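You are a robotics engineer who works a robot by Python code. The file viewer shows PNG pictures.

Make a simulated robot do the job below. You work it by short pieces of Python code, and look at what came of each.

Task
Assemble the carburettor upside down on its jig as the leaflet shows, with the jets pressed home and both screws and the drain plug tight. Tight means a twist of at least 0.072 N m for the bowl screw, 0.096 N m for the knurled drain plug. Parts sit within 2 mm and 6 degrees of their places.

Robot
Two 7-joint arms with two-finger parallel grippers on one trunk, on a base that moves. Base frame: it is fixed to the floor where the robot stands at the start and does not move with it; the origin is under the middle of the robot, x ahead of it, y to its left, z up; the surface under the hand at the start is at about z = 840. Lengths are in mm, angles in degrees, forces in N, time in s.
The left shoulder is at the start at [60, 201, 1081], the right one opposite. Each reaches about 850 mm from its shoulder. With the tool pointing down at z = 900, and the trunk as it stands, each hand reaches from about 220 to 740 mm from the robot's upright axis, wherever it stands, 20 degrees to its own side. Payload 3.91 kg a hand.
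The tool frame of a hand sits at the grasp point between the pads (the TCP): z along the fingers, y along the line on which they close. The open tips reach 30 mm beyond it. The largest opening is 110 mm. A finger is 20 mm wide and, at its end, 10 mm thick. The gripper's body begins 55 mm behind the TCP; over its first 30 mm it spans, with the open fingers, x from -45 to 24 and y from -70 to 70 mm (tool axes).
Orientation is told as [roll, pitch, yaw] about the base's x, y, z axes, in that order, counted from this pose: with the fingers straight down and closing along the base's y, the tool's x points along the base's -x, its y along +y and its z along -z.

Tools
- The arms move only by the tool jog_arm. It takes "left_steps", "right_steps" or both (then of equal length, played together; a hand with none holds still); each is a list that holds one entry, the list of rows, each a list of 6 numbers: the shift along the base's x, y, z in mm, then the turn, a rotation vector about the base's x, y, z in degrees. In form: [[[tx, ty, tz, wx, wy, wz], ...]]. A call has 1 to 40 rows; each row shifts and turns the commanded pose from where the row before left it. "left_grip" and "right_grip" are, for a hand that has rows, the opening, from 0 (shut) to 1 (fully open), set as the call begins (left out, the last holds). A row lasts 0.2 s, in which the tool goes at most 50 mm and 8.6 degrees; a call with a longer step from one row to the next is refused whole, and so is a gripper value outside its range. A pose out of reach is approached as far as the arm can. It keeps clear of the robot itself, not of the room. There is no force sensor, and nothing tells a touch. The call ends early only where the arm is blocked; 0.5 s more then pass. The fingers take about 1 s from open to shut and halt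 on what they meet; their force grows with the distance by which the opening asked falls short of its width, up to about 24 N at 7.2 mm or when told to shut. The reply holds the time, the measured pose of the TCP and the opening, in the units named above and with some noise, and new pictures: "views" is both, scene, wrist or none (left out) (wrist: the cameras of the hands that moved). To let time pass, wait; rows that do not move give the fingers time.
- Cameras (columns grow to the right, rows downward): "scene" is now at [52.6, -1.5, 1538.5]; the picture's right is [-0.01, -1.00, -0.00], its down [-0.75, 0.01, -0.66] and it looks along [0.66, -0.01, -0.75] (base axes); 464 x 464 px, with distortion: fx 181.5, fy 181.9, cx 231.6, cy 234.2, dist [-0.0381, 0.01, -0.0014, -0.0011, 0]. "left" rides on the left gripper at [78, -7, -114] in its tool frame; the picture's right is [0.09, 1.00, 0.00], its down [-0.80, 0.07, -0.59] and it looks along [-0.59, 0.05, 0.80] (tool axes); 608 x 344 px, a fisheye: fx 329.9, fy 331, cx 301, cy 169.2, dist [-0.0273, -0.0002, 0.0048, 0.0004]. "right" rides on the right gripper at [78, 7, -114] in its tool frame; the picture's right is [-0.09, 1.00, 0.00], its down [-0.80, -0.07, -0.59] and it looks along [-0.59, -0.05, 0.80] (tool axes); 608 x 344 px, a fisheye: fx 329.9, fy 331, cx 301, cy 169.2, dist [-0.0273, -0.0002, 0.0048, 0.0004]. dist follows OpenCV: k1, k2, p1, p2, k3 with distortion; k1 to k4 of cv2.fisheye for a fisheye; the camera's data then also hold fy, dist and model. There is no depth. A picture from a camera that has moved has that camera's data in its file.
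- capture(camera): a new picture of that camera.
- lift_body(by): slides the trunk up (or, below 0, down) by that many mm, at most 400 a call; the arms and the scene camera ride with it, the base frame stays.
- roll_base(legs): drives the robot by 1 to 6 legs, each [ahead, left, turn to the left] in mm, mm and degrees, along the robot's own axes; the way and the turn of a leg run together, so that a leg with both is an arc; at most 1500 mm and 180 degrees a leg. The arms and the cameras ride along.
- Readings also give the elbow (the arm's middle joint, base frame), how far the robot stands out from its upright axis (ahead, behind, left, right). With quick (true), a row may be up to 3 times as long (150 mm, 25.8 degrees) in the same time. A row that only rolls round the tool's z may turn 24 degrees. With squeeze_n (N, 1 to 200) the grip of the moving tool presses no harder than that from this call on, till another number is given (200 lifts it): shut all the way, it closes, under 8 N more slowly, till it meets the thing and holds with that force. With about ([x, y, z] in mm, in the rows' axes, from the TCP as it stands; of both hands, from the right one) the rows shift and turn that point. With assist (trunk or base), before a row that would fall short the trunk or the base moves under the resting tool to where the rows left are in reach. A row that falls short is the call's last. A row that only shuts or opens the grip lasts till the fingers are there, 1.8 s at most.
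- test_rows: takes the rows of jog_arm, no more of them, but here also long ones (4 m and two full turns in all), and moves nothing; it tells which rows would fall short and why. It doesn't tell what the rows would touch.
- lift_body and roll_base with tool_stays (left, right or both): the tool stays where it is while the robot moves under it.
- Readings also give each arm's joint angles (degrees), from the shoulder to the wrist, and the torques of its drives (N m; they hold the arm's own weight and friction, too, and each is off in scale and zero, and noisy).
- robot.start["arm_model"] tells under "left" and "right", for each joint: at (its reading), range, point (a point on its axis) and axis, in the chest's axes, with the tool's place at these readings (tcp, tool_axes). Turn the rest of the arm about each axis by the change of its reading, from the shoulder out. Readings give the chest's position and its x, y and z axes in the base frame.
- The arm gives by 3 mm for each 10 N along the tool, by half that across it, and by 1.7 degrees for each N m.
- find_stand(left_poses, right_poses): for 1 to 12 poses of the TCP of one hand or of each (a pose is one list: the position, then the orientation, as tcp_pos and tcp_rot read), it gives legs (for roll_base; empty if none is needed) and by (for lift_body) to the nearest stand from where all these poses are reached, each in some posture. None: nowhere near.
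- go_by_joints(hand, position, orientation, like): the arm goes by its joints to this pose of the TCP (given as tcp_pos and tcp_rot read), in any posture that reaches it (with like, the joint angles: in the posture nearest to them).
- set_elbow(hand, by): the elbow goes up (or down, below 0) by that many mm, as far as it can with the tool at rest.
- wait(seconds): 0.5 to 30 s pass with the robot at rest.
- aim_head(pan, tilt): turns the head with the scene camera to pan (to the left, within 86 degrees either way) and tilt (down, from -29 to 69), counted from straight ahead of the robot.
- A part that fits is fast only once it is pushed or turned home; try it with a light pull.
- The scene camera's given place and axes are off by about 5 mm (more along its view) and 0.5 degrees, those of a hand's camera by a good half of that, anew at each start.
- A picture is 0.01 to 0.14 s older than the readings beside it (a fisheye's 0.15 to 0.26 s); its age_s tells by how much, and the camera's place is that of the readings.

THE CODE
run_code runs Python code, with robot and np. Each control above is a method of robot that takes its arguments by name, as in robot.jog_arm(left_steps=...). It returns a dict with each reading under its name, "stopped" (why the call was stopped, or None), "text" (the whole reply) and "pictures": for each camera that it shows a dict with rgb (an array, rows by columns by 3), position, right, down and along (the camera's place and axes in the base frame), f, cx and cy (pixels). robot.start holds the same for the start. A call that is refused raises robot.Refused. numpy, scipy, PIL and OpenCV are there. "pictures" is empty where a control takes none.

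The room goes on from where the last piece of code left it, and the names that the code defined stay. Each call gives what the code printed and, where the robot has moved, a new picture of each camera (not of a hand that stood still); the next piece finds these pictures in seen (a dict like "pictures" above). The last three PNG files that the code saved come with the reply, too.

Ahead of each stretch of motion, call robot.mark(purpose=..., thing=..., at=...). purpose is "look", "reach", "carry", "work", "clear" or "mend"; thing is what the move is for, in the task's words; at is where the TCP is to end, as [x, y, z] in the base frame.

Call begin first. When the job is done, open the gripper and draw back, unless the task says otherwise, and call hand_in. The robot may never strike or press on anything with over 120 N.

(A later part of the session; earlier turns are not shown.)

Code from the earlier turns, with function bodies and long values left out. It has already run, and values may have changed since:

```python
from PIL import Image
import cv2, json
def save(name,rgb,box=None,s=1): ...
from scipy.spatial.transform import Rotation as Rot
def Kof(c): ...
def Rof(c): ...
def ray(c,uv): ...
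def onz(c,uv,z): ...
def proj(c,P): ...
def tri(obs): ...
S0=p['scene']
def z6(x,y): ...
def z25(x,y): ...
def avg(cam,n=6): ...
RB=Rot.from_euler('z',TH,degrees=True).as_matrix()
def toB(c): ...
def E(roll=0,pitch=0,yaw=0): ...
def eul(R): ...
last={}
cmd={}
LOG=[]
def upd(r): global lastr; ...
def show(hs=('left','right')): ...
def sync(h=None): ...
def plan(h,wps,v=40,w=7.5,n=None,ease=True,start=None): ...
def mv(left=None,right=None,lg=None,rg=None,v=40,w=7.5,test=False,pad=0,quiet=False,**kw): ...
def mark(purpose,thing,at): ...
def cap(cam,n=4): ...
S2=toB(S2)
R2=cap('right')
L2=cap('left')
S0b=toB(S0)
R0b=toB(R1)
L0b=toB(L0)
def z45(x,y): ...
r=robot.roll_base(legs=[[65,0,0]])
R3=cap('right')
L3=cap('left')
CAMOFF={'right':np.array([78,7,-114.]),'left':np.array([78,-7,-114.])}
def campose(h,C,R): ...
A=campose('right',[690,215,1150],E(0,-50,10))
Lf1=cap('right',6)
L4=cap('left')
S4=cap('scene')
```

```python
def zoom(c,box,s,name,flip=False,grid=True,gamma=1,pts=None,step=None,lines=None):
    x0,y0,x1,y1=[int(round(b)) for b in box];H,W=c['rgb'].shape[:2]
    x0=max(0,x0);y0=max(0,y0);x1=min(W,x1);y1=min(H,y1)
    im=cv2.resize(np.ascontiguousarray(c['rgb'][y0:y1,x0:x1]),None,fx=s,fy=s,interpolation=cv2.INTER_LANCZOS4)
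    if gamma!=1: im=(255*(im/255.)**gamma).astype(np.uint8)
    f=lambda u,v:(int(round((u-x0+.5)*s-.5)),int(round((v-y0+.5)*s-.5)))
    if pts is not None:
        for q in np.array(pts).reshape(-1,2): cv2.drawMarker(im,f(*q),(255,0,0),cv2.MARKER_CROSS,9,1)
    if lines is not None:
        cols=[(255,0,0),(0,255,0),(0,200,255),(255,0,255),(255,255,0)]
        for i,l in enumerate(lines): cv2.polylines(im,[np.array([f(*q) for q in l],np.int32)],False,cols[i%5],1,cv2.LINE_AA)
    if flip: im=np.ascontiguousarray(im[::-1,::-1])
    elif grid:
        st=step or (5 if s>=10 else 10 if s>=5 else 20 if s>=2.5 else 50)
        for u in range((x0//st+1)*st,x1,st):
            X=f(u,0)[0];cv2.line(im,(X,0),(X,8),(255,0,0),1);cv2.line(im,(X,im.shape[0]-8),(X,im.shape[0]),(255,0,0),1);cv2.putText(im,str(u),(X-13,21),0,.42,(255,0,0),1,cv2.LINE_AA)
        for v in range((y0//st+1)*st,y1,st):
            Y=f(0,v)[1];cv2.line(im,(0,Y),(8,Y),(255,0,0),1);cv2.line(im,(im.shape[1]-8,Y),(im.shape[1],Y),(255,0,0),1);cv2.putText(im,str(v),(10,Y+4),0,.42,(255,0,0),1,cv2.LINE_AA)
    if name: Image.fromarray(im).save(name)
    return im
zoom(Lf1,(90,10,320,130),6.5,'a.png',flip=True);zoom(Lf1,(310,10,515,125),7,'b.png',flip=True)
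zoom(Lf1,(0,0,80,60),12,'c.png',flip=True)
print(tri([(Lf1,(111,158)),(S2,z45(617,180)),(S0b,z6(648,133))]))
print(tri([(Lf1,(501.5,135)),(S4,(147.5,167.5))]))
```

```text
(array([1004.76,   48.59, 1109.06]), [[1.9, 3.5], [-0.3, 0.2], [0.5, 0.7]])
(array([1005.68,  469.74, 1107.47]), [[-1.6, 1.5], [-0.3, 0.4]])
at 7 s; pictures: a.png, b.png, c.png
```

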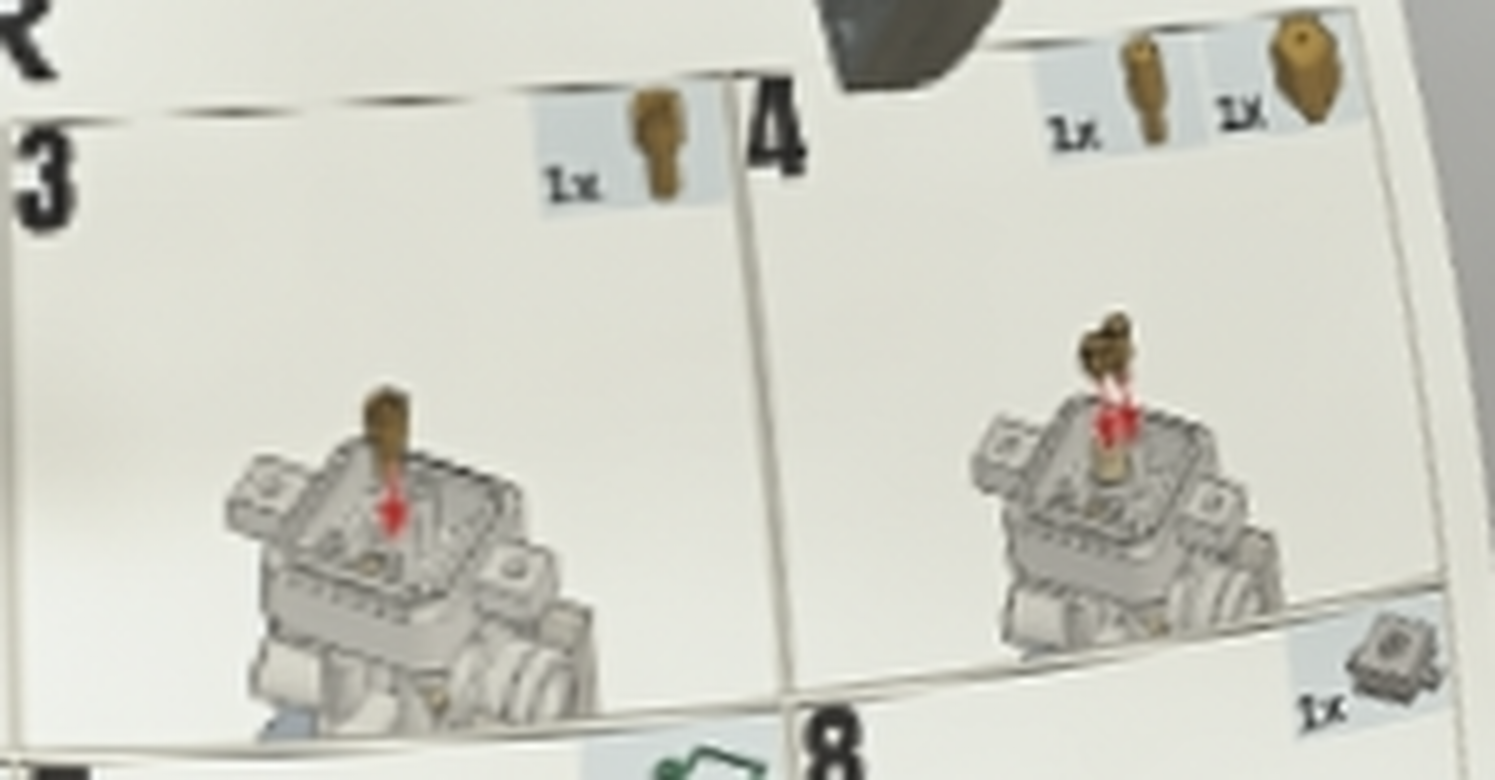

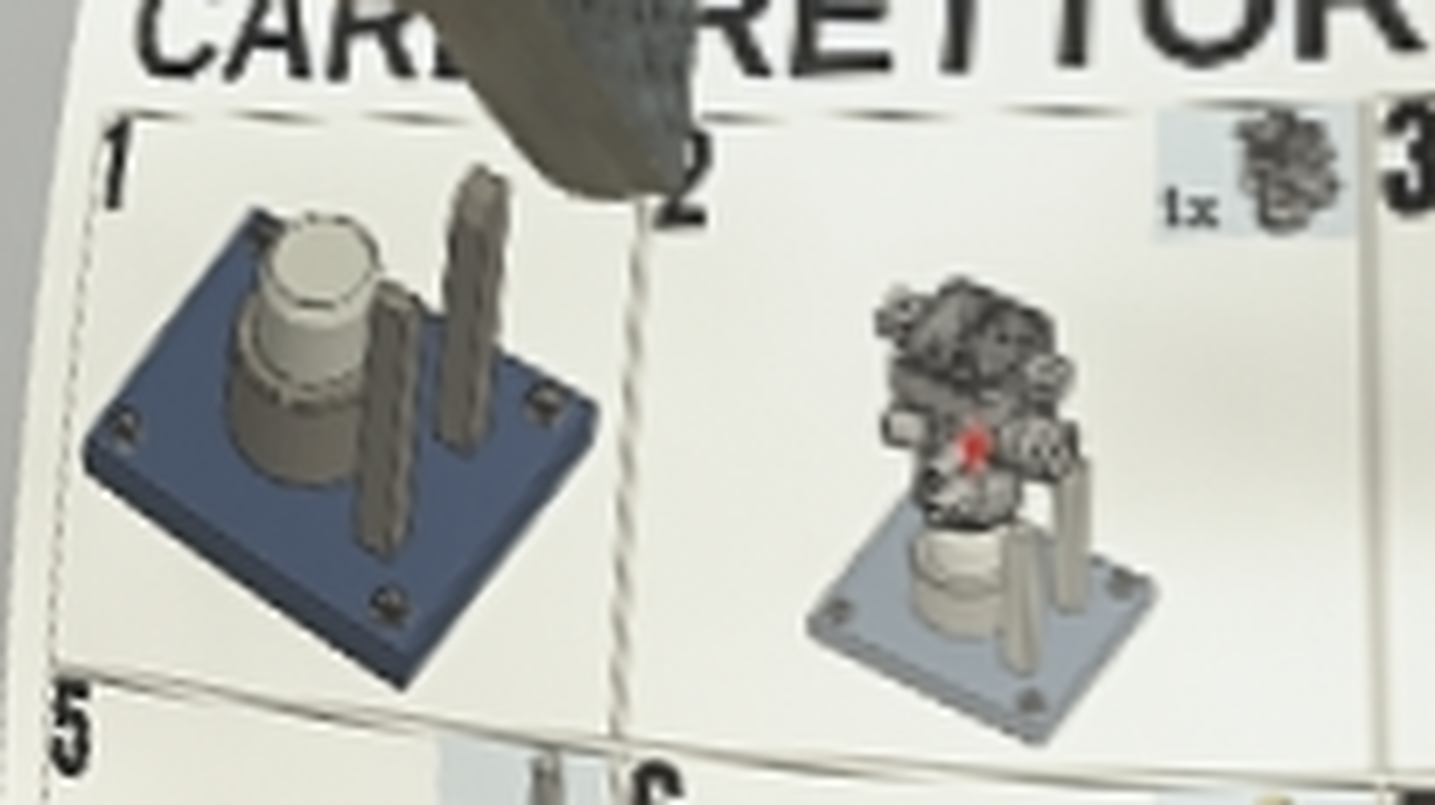

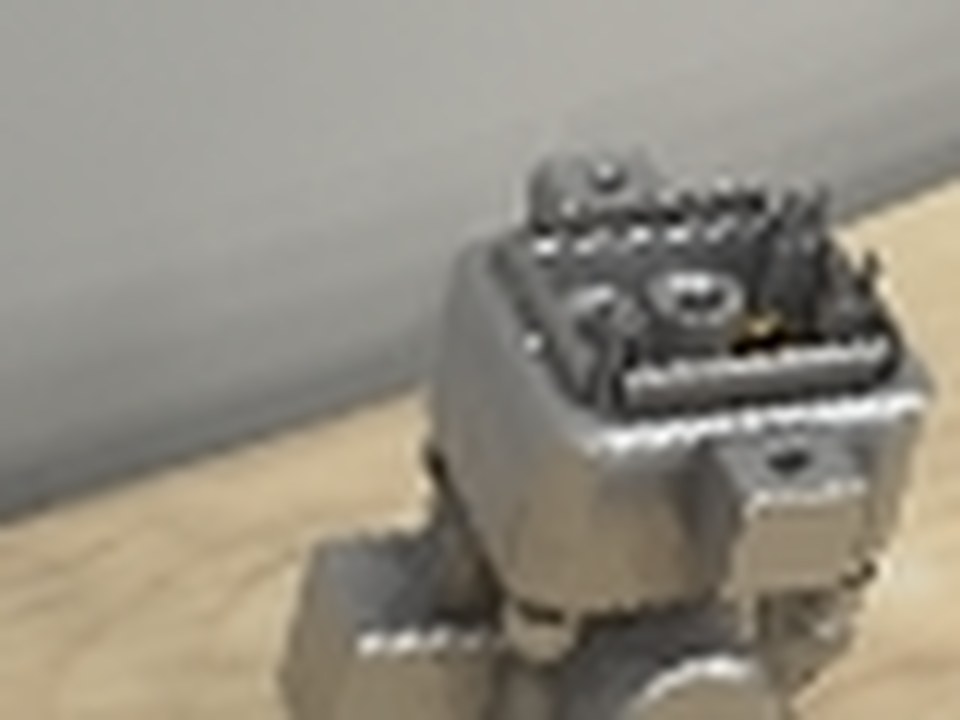

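```python
A=campose('right',[718,235,1068],E(0,-46,6));mark('look','leaflet',A[0])
mv(right=[A]);Lf2=cap('right',6)
A=campose('right',[690,200,990],E(0,-44,5));mark('look','leaflet',A[0])
mv(right=[A]);Lf3=cap('right',6)
zoom(Lf2,(30,0,320,150),5,'a.png',flip=True);zoom(Lf2,(300,0,590,150),5,'b.png',flip=True);zoom(Lf3,(0,0,608,200),2.5,'c.png',flip=True)
```

```text
t 8.3 stopped None base [175.2, 62.5, -12.5] chest [175.2, 65.3, 1080.7]
right [ 853.93  242.82 1045.1 ] [  0.2 -45.9   6. ] w 110.0 | err [-0.24  0.55  0.18] [0.13 0.11 0.14]
   q [-33.3, 70.4, 7.8, 44.0, -60.5, 46.1, 55.1] tau [-6.82, -19.31, 1.87, -5.42, -0.46, -0.52, 0.05]
t 9.7 stopped None base [175.2, 62.5, -12.5] chest [175.1, 65.3, 1080.7]
right [824.26 206.07 963.9 ] [  0.3 -44.2   4.9] w 110.0 | err [-1.13  1.25  1.72] [ 0.23 -0.18  0.11]
   q [-32.3, 67.7, 0.8, 63.1, -69.1, 34.7, 73.0] tau [-7.13, -17.79, 2.5, -5.75, -0.25, -0.15, -0.02]
at 10 s; pictures: scene, right, a.png, b.png, c.png
```

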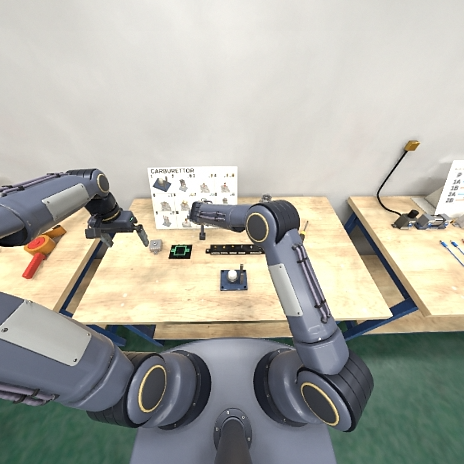

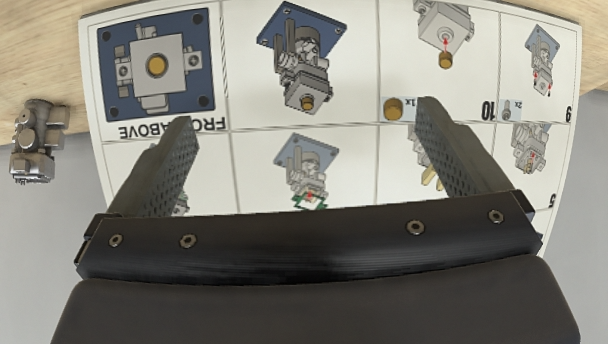

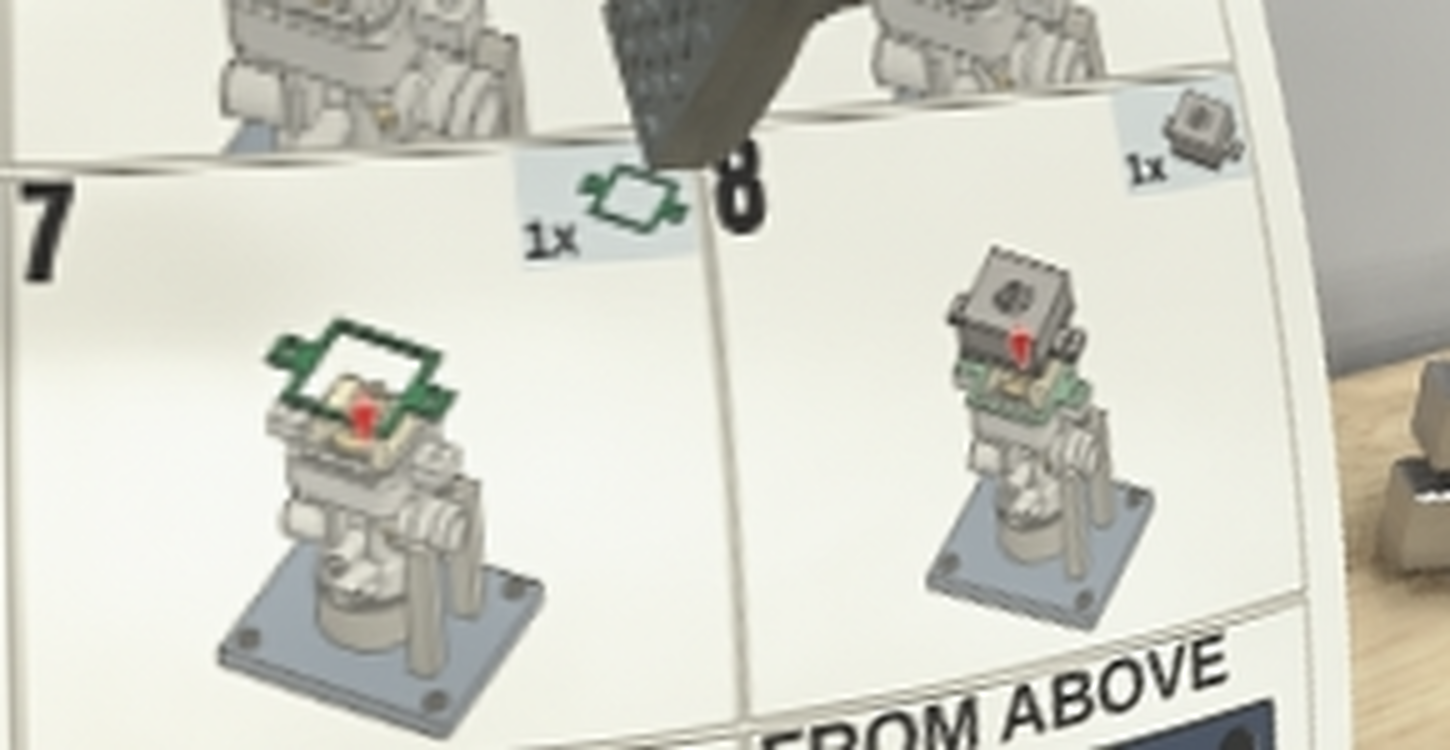

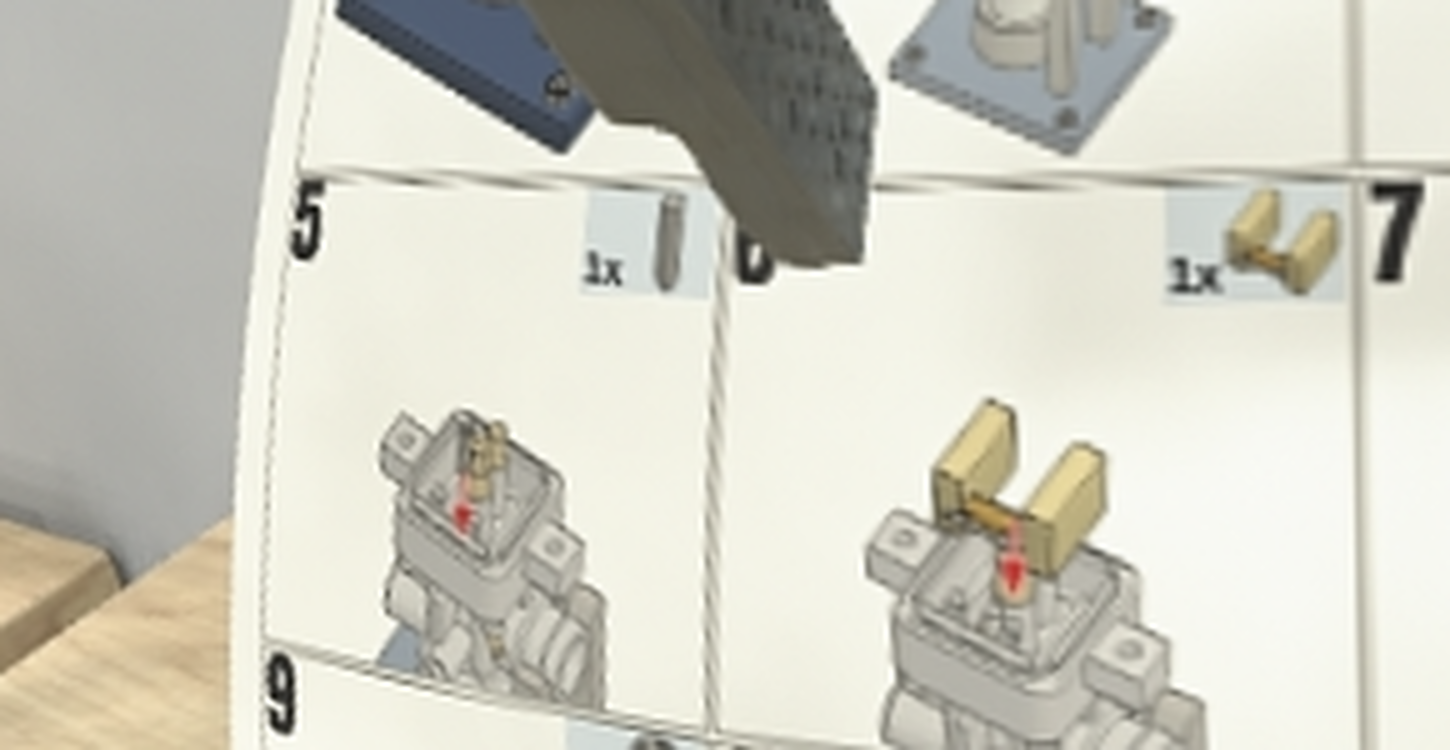

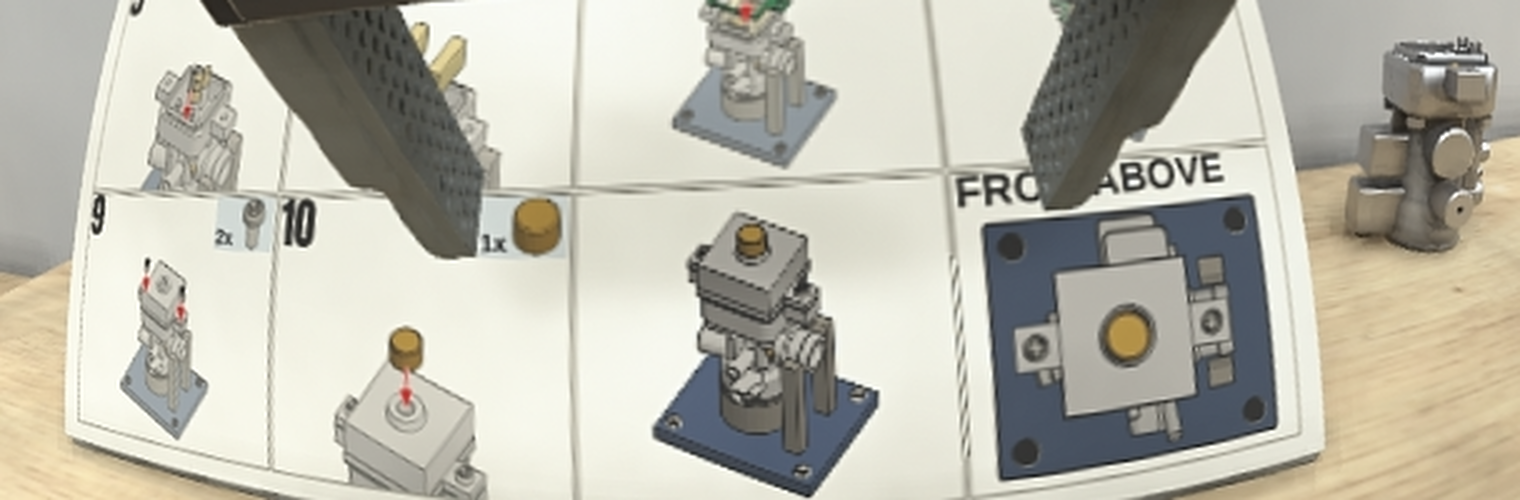

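```python
zoom(Lf3,(85,0,360,140),5.5,'a.png',flip=True);zoom(Lf3,(0,90,85,195),10,'b.png',flip=True);zoom(Lf3,(380,0,590,130),7,'c.png',flip=True)
```

```text
at 10 s; pictures: a.png, b.png, c.png
```

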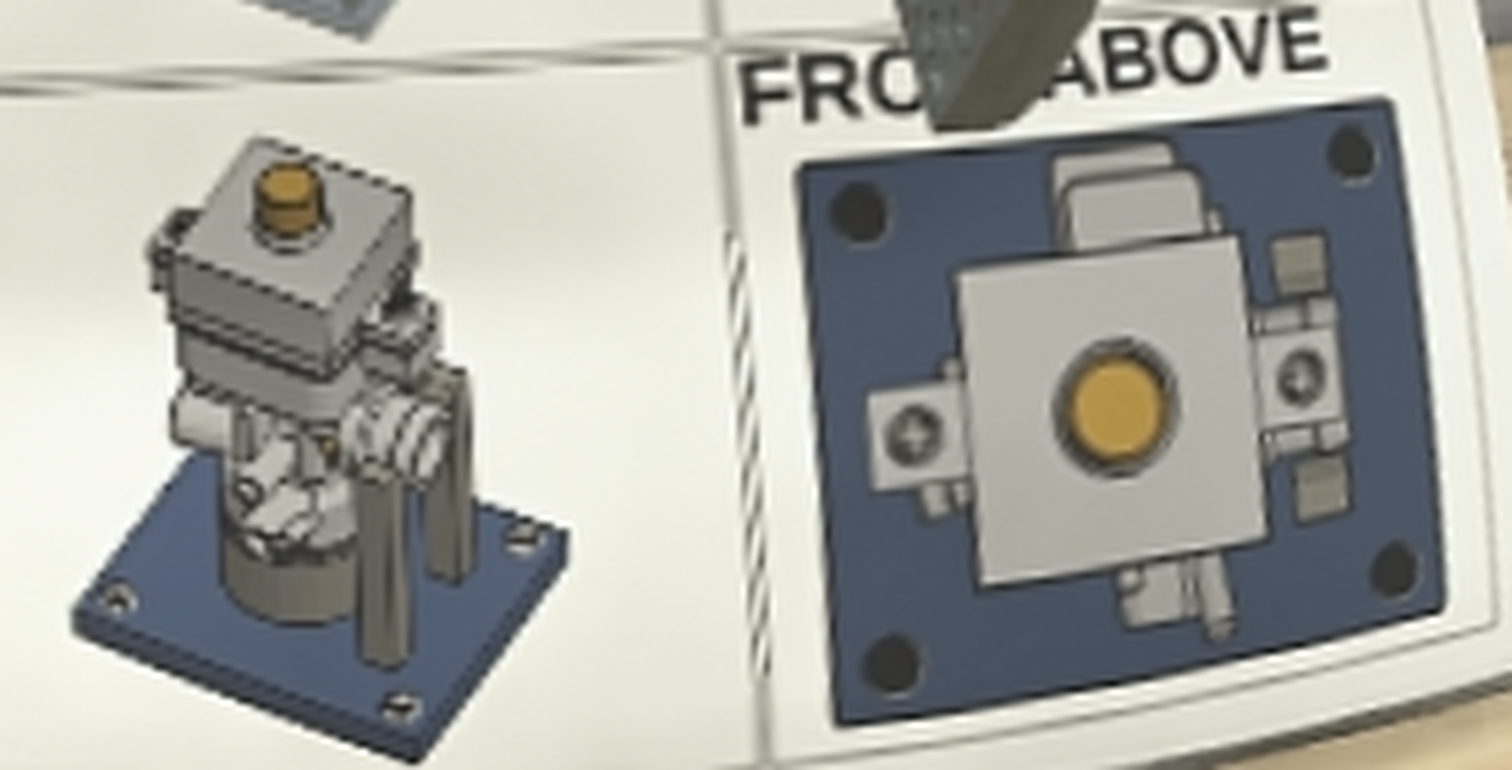

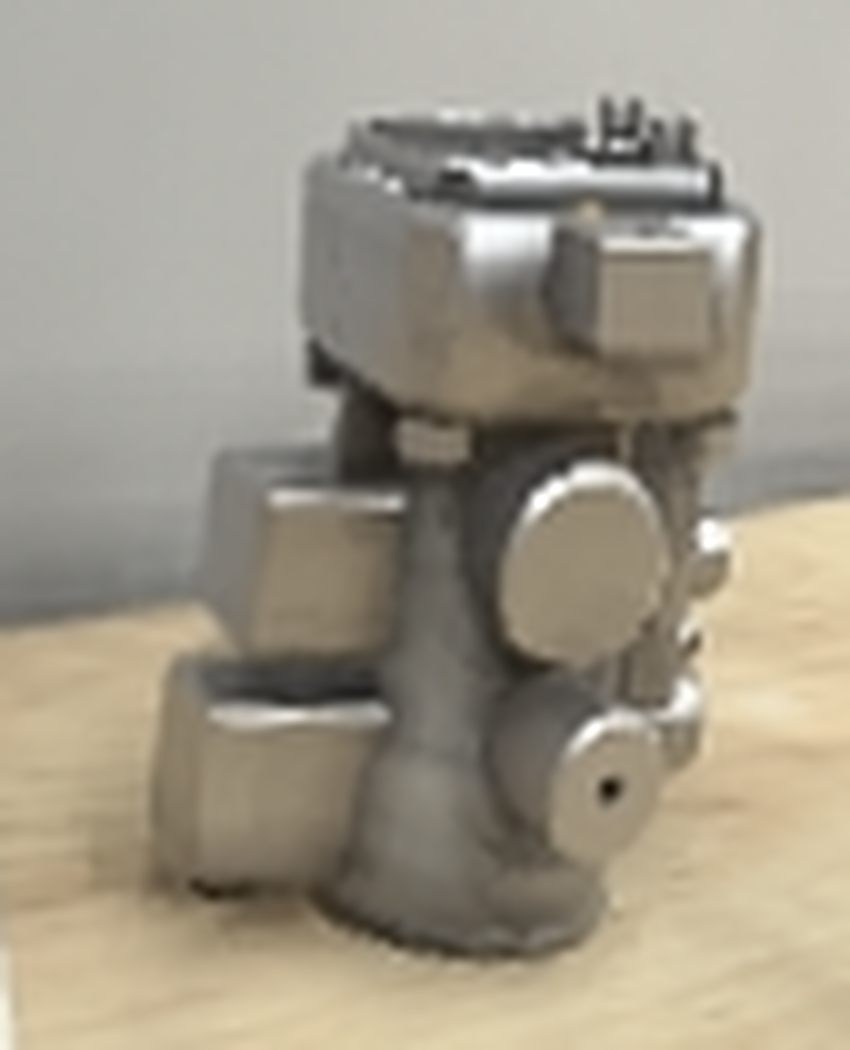

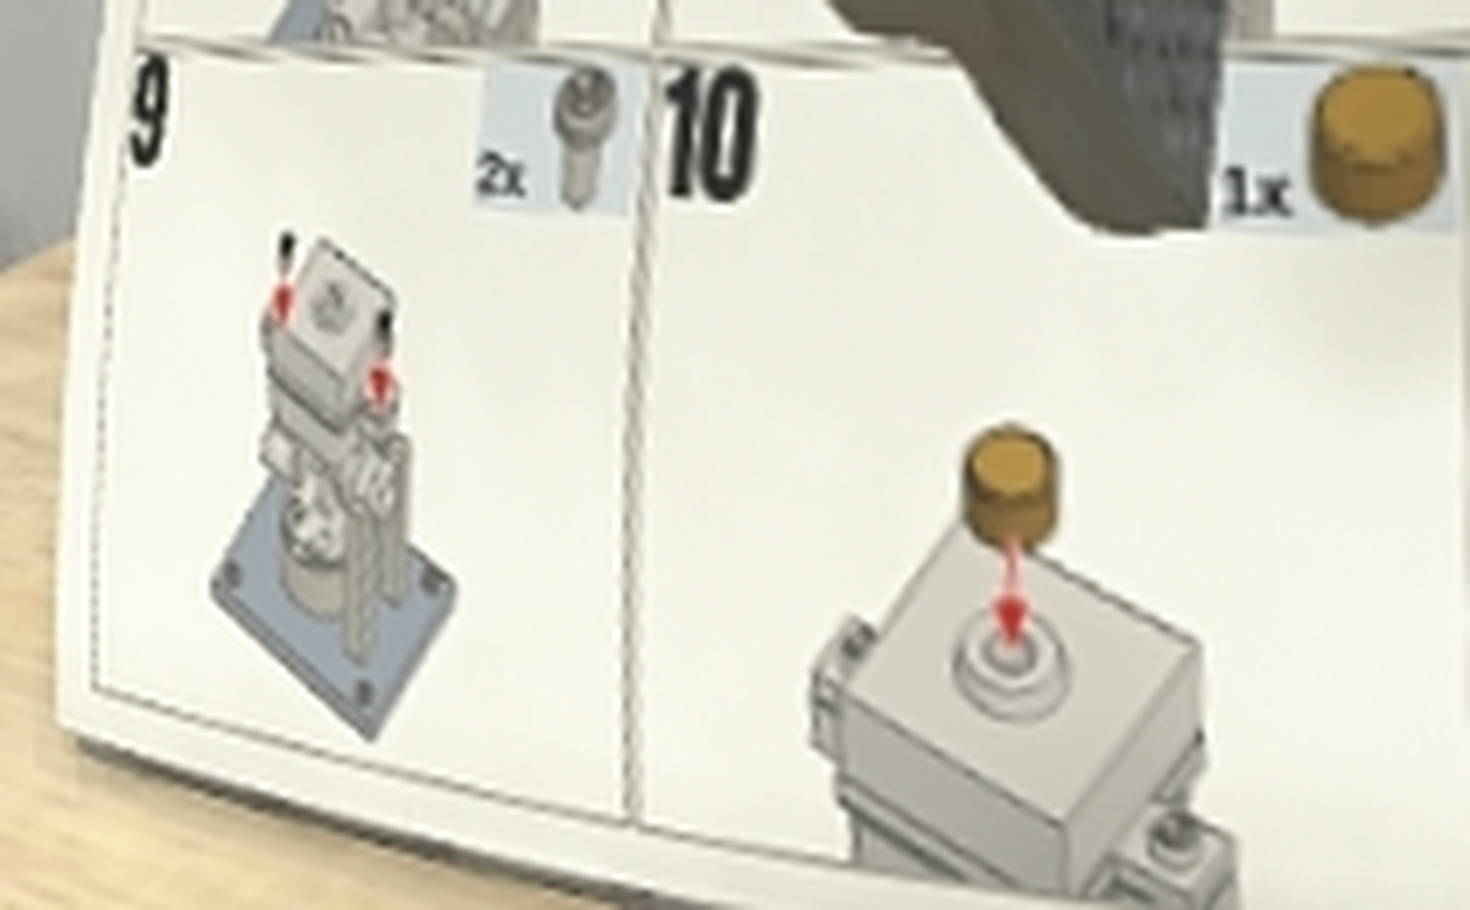

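```python
rows=[]
for i in range(6):
    r=robot.wait(seconds=0.5);upd(r)
    o=[]
    for h in ('right','left'):
        c=toB(robot.capture(camera=h)['pictures'][h])
        o+=list(last[h][0])+list(c['position'])
        if h=='right': o+=list(eul(last[h][1]))+list(np.degrees(Rot.from_matrix(Rof(c)).as_rotvec()))
    rows.append(o)
rows=np.array(rows);print(rows);print(rows.std(0))
print(r['text'])
for h,c in (('right',Lf3),('left',L4)):
    P,R=last[h];print(R.T@(c['position']-P),(R.T@Rof(c)).T.round(4).tolist())
```

```text
[[ 824.22  206.26  964.    688.97  202.42  991.      0.2   -44.      4.9    78.22   75.85   68.45  587.94  430.15 1090.5   509.99  424.09 1203.9 ]
 [ 824.2   206.36  964.    688.97  202.42  990.9     0.2   -44.      4.9    78.21   75.86   68.45  587.94  430.15 1090.5   509.99  424.09 1203.9 ]
 [ 824.22  206.26  964.    688.97  202.42  991.      0.2   -44.      4.9    78.21   75.86   68.44  587.94  430.15 1090.5   509.99  424.09 1203.9 ]
 [ 824.22  206.26  964.    688.97  202.42  991.      0.2   -44.      4.9    78.21   75.86   68.44  587.94  430.15 1090.5   509.99  424.09 1203.9 ]
 [ 824.22  206.26  964.    688.97  202.42  991.      0.2   -44.      4.9    78.21   75.86   68.44  587.94  430.15 1090.5   509.99  424.09 1203.9 ]
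 [ 824.22  206.26  964.    688.97  202.42  991.      0.2   -44.      4.9    78.21   75.86   68.44  587.94  430.15 1090.5   509.99  424.09 1203.9 ]]
[0.01 0.04 0.   0.   0.   0.04 0.   0.   0.   0.   0.   0.   0.   0.   0.   0.   0.   0.  ]
t: 12.7
left_tcp_pos: [661.9, 304.3, 1090.5]
left_tcp_rot: [0.1, -0.3, -11.3]
left_gripper_width: 110.2
left_joint angles: [-4.1, 11.6, -14.8, 93.8, -17.9, 71.6, -4.2]
left_joint torques: [-2.42, -6.51, 2.51, -6.07, 0.0, 0.04, -0.01]
left_elbow: [361.3, 338.5, 1391.3]
right_tcp_pos: [848.8, 37.8, 964.0]
right_tcp_rot: [0.2, -44.0, -6.6]
right_gripper_width: 110.0
right_joint angles: [-32.2, 67.7, 0.9, 63.0, -69.0, 34.7, 72.9]
right_joint torques: [-7.1, -18.12, 2.22, -5.3, -0.32, -0.25, 0.03]
right_elbow: [473.7, -91.8, 1256.7]
trunk travel left (down, up): [-525.0, 65.0]
robot x, y, heading: [175.2, 62.5, -12.5]
stands out: [701.0, 287.0, 410.0, 296.0]
chest position: [175.1, 65.2, 1080.7]
chest axes: [[0.9771, -0.2128, -0.0021], [0.2128, 0.9771, -0.0011], [0.0023, 0.0007, 1.0]]
head pan, tilt: [-0.7, 48.7]
[  78.54    7.92 -113.07] [[-0.0891, 0.996, -0.0012], [-0.7991, -0.0722, -0.5968], [-0.5945, -0.0522, 0.8024]]
[  77.46   -5.71 -113.82] [[0.0874, 0.9962, -0.002], [-0.8005, 0.069, -0.5954], [-0.593, 0.0537, 0.8034]]
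at 13 s; pictures: scene
```

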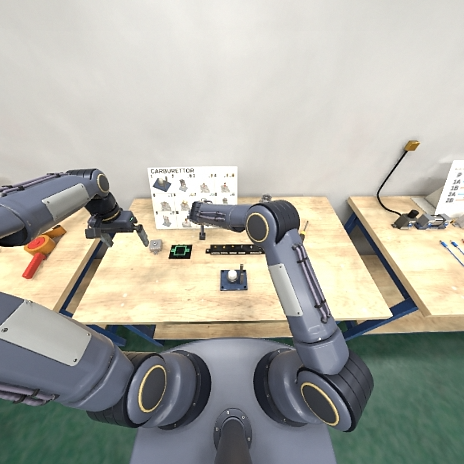

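```python
RC={}
for h,c in (('right',Lf3),('left',L4)): RC[h]=last[h][1].T@Rof(c)
def rd(r,h): return RB.T@np.array(r[h+'_tcp_pos']),RB.T@E(*r[h+'_tcp_rot'])
print([l['t'] for l in LOG])
for h,L in (('right',[(R0b,robot.start),(R2,LOG[0]),(R3,LOG[1]),(Lf1,LOG[2]),(Lf2,LOG[3]),(Lf3,LOG[4])]),('left',[(L0b,robot.start),(L2,LOG[0]),(L3,LOG[1]),(L4,LOG[2])])):
    for c,r in L:
        P,R=rd(r,h);print(h,R.T@(c['position']-P),np.degrees(Rot.from_matrix(R.T@Rof(c)@RC[h].T).as_rotvec()))
zoom(Lf1,(0,0,80,60),12,'a.png');zoom(Lf3,(0,90,85,195),10,'b.png');zoom(Lf2,(0,0,100,100),10,'c.png')
```

```text
[1.7, 3.0, 7.0, 8.3, 9.7, 10.2, 10.7, 11.2, 11.7, 12.2, 12.7]
right [  78.62    7.06 -112.23] [ 0.12  0.29 -0.09]
right [  77.57    7.49 -112.86] [-0.02  0.21  0.11]
right [  76.84    7.44 -113.17] [ 0.08  0.2  -0.04]
right [  78.      6.37 -115.11] [ 0.09  0.19 -0.05]
right [  77.33    8.23 -113.97] [ 0.09  0.22 -0.12]
right [  78.09    8.32 -113.42] [0.1 0.2 0. ]
left [  79.2    -5.6  -113.65] [-0.15  0.02 -0.03]
left [  78.01   -7.86 -114.36] [ 0.13  0.08 -0.11]
left [  78.19   -7.03 -114.33] [ 0.11  0.06 -0.13]
left [  77.46   -5.71 -113.72] [0. 0. 0.]
at 13 s; pictures: a.png, b.png, c.png
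```

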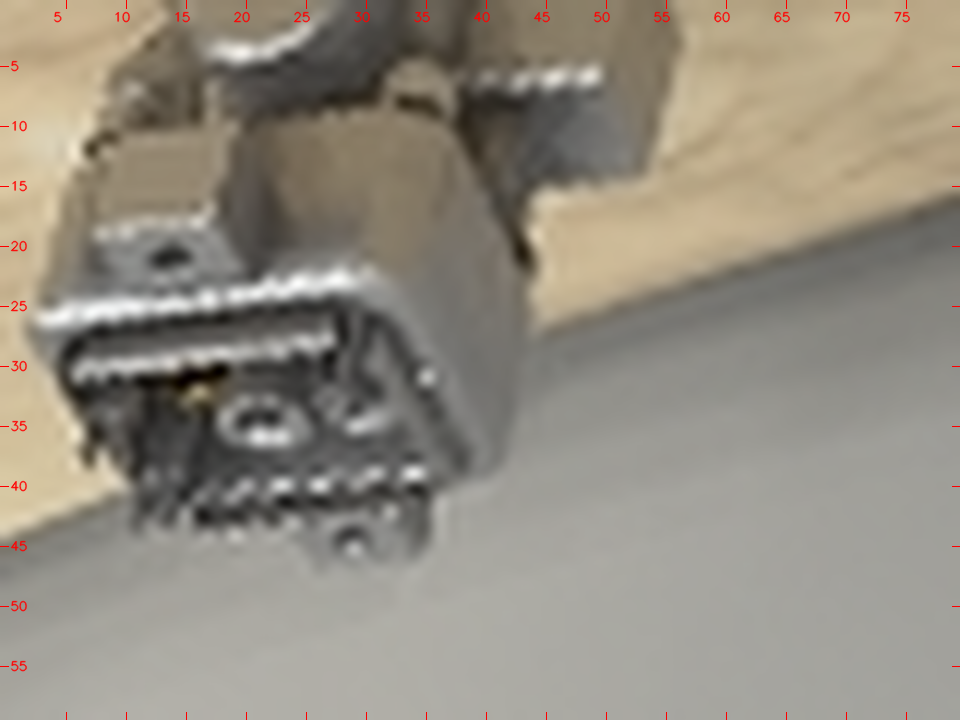

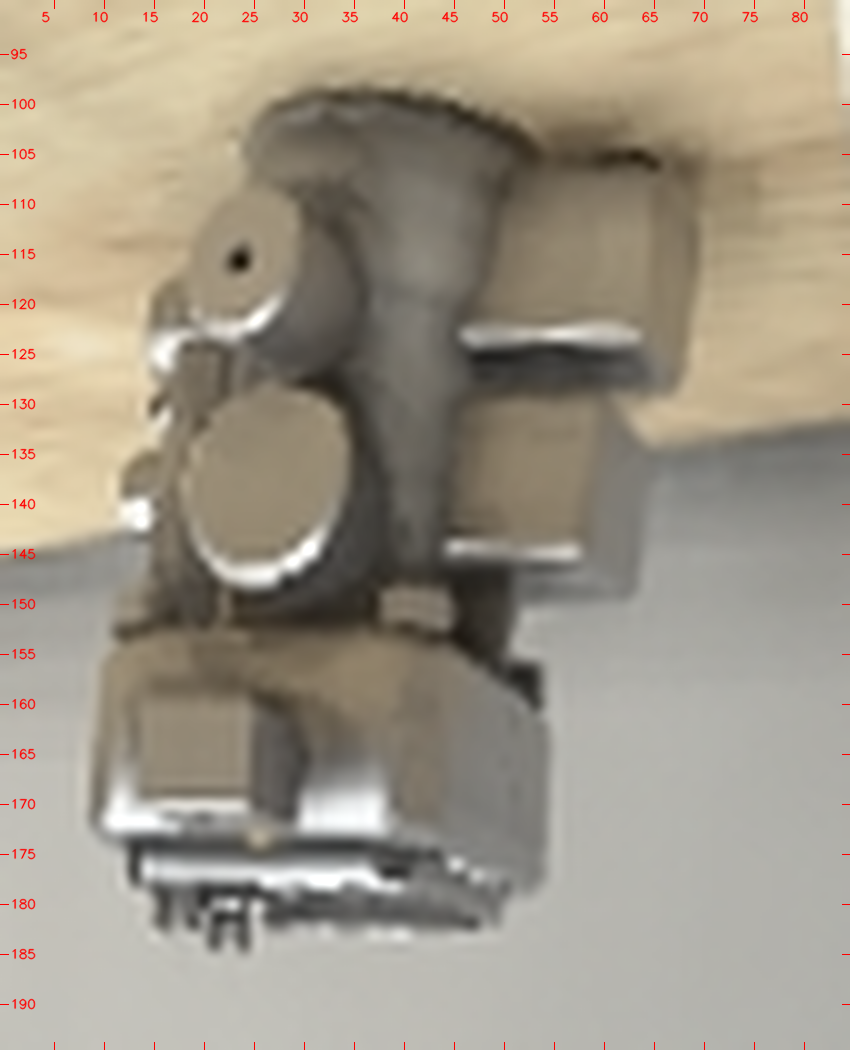

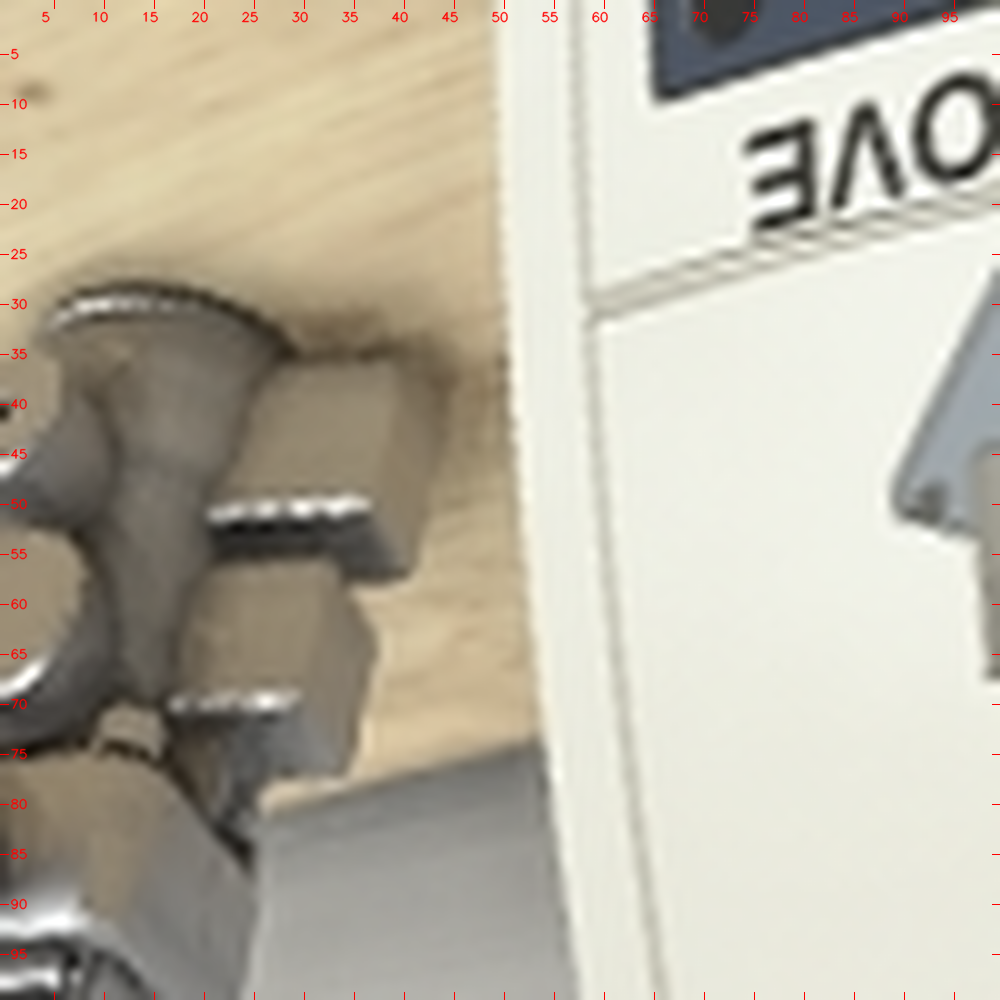

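```python
for c,C in ((Lf1,[700,225,1150]),(Lf2,[718,235,1068]),(Lf3,[690,200,990])): print(c['position']-C)
e1=tri([(Lf1,(13.7,21)),(Lf3,(20,171.4))]);print(e1)
e2=onz(Lf1,(29,44.2),e1[0][2]);print(e2,np.linalg.norm(e2-e1[0]),np.degrees(np.arctan2(*(e2-e1[0])[[1,0]])),(e2+e1[0])/2)
print(tri([(Lf2,(0,40.7)),(Lf3,(23.6,115.4))]))
zoom(R2,(415,35,505,125),10,'a.png');zoom(L2,(140,5,250,95),10,'b.png');zoom(R3,(415,0,505,80),10,'c.png')
```

```text
[-1.8  -0.19 -0.2 ]
[0.18 1.43 0.9 ]
[-0.99  2.23  0.8 ]
(array([954.4 , -97.46, 930.12]), [[0.6, -0.0], [-0.6, 0.1]])
[1017.85 -124.55  930.12] 68.9934128017128 -23.11567282332378 [ 986.12 -111.    930.12]
(array([945.59, -90.  , 868.84]), [[-0.9, 0.4], [0.9, -0.4]])
at 13 s; pictures: a.png, b.png, c.png
```

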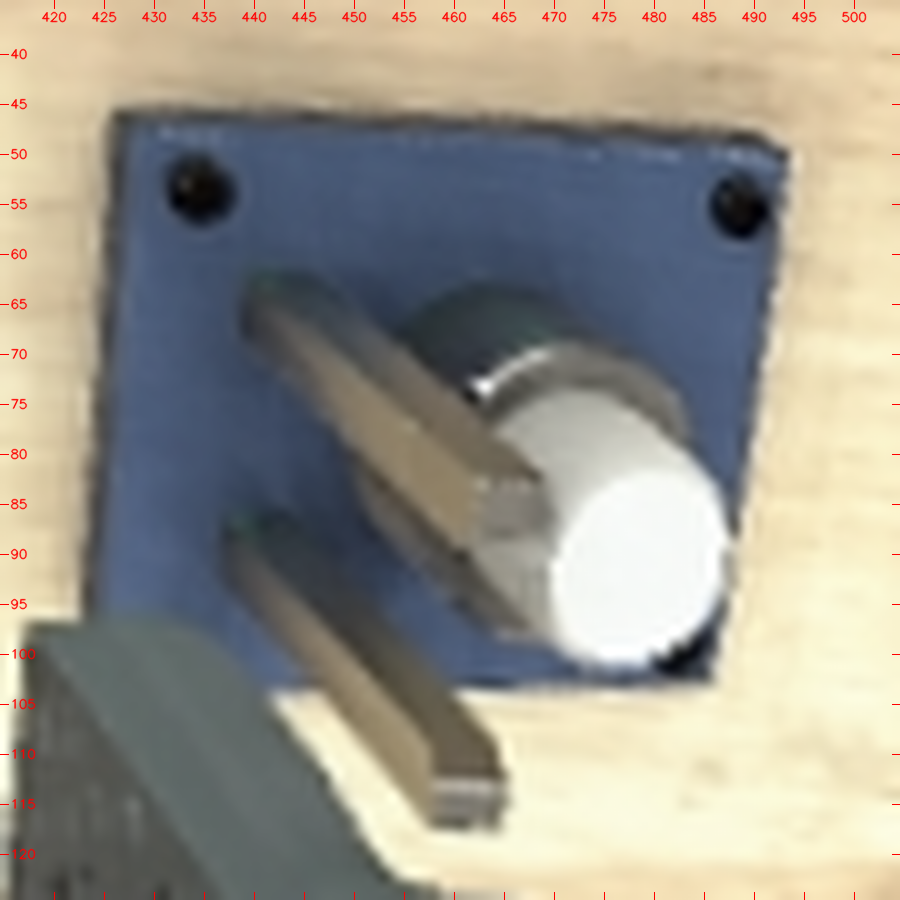

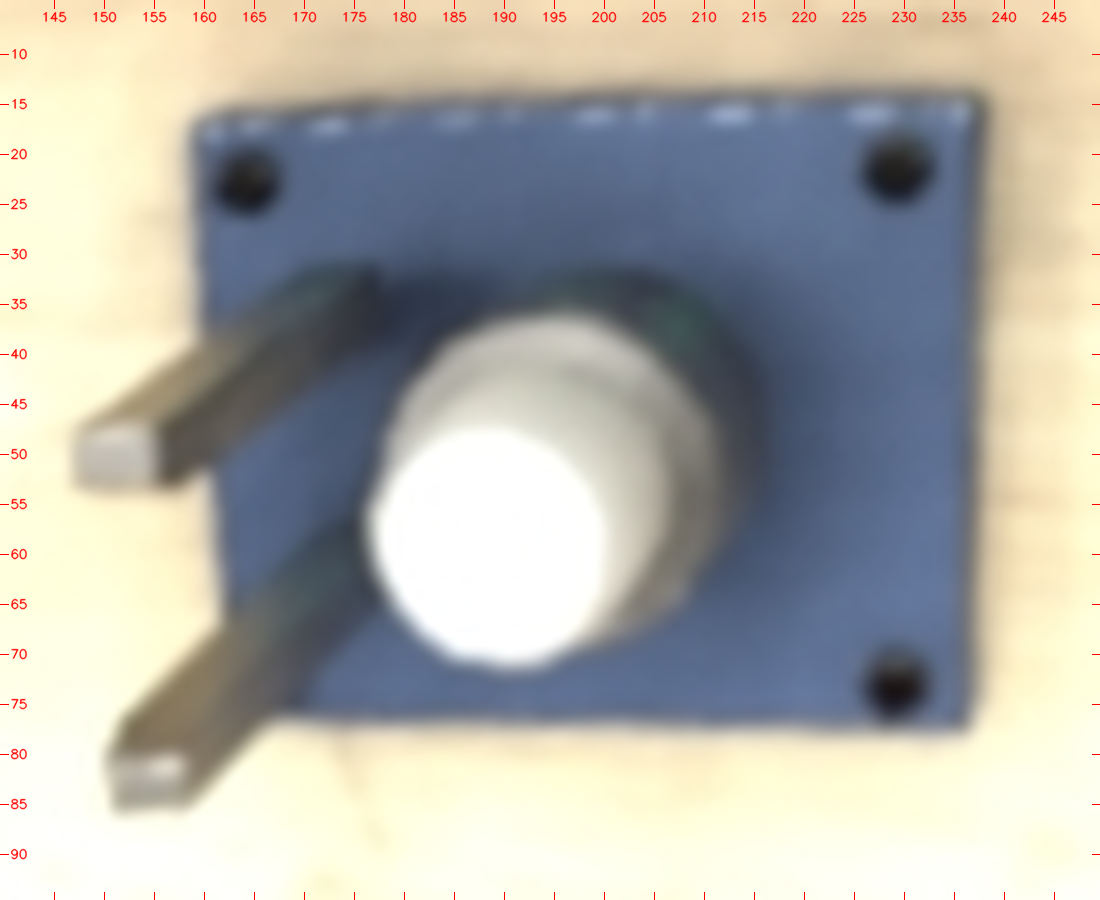

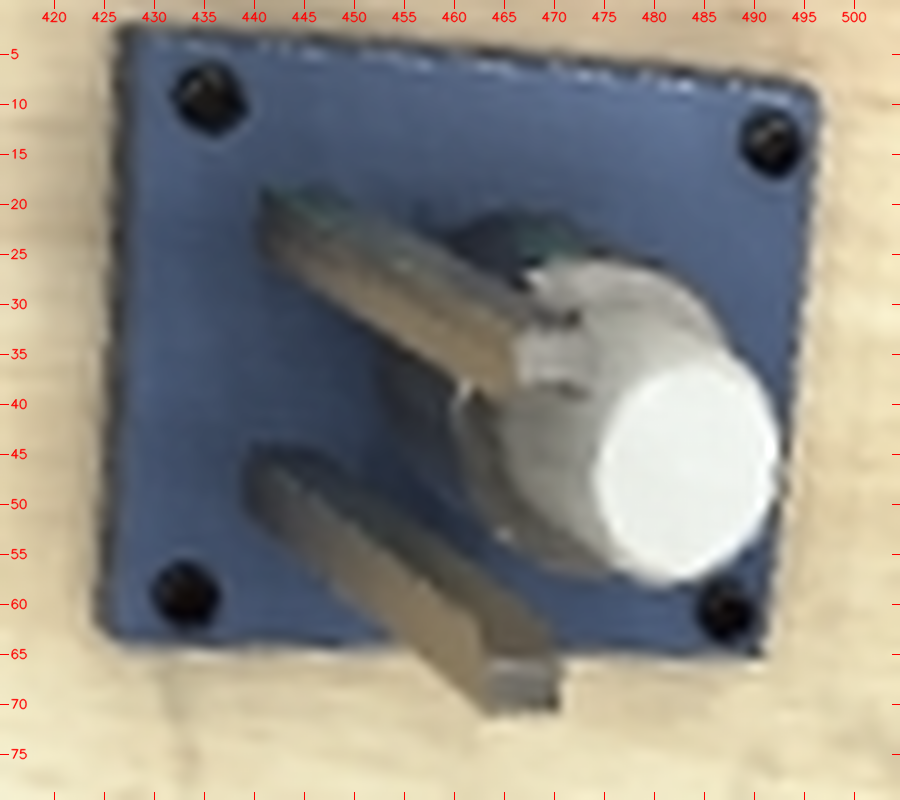

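```python
print('mandrel',tri([(R2,(478.6,91.5)),(L2,(188.5,59.3)),(R3,(483.3,46.8))]))
print('bolt nr',tri([(R2,(434.6,53.6)),(L2,(164.2,23)),(R3,(435.5,9.3))]))
print('bolt nl',tri([(R2,(488.6,55.2)),(L2,(229.3,21.7)),(R3,(491.8,13.9))]))
print('bolt fl',tri([(L2,(229.2,73.3)),(R3,(487.2,60.6))]))
print('post n',tri([(R2,(465.5,83)),(L2,(151.3,47.8)),(R3,(469.5,32.5))]))
print('post f',tri([(R2,(461.2,116.5)),(L2,(154.5,84.5)),(R3,(466.7,70))]))
for ph in (40,45,50,55,60):
    print(ph)
    G=(np.array([986,-111,922.]),E(0,-ph,-23))
    mv(right=[([760,50,1020],E(0,-45,-10)),(G[0]-80*G[1][:,2],G[1]),G,(G[0]+[-30,10,90],G[1]),([565,85,1040],E(0,-ph,-90)),([565,85,955],E(0,-ph,-90))],test=True)
```

```text
mandrel (array([560.59,  87.6 , 903.62]), [[-0.6, 0.5], [0.1, 0.2], [0.5, -0.7]])
bolt nr (array([523.81,  37.94, 853.18]), [[-0.5, 0.5], [0.1, -0.1], [0.5, -0.4]])
bolt nl (array([524.49, 127.57, 853.73]), [[-0.5, 0.5], [0.1, -0.0], [0.4, -0.5]])
bolt fl (array([596.9 , 126.8 , 852.36]), [[-0.0, 0.3], [-0.0, -0.3]])
post n (array([537.18,  51.64, 929.06]), [[-0.5, 0.4], [0.1, -0.1], [0.5, -0.3]])
post f (array([582.84,  51.24, 930.17]), [[-0.5, 0.3], [0.1, 0.6], [0.4, -1.0]])
40
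every row is in reach
45
every row is in reach
50
every row is in reach
55
every row is in reach
60
every row is in reach
at 13 s; pictures: scene
```

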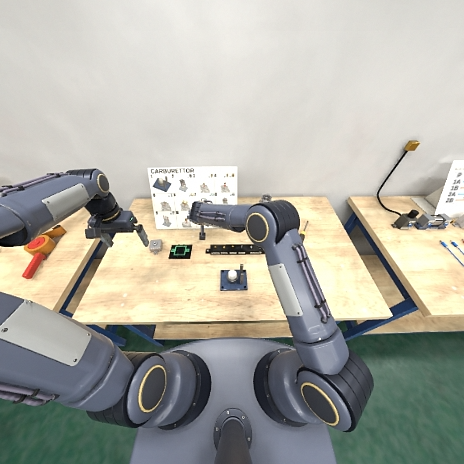

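```python
PICS={'right':[R0b,R2,R3,Lf1,Lf2,Lf3],'left':[L0b,L2,L3,L4]}
def look(h,n=5):
    c=cap(h,n);c['tcp']=last[h];c['cmd']=cmd[h];c['hand']=h;c['w']=lastr[h+'_gripper_width'];PICS[h].append(c);return c
Bc=np.array([986,-111,930.]);ap=np.array([np.cos(np.radians(-23)),np.sin(np.radians(-23)),0])
Rg=E(0,-40,-23)
pre=Bc-ap*62+[0,0,62]
mark('reach','carburettor body',Bc)
mv(right=[([830,60,1000],E(0,-42,-10)),(pre,Rg)],rg=85)
B1=look('right');zoom(B1,(200,0,400,200),5,'a.png')
```

```text
t 15.7 stopped None base [175.2, 62.5, -12.5] chest [173.5, 63.8, 1081.4]
right [928.47 -84.9  992.2 ] [ -0.  -40.  -22.9] w 84.9 | err [-0.46  1.88  0.2 ] [0.  0.  0.1]
   q [-9.2, 64.4, 0.9, 45.7, -54.9, 46.3, 55.8] tau [-9.08, -18.44, 2.3, -5.91, -0.25, -0.33, -0.04]
at 16 s; pictures: scene, right, a.png
```

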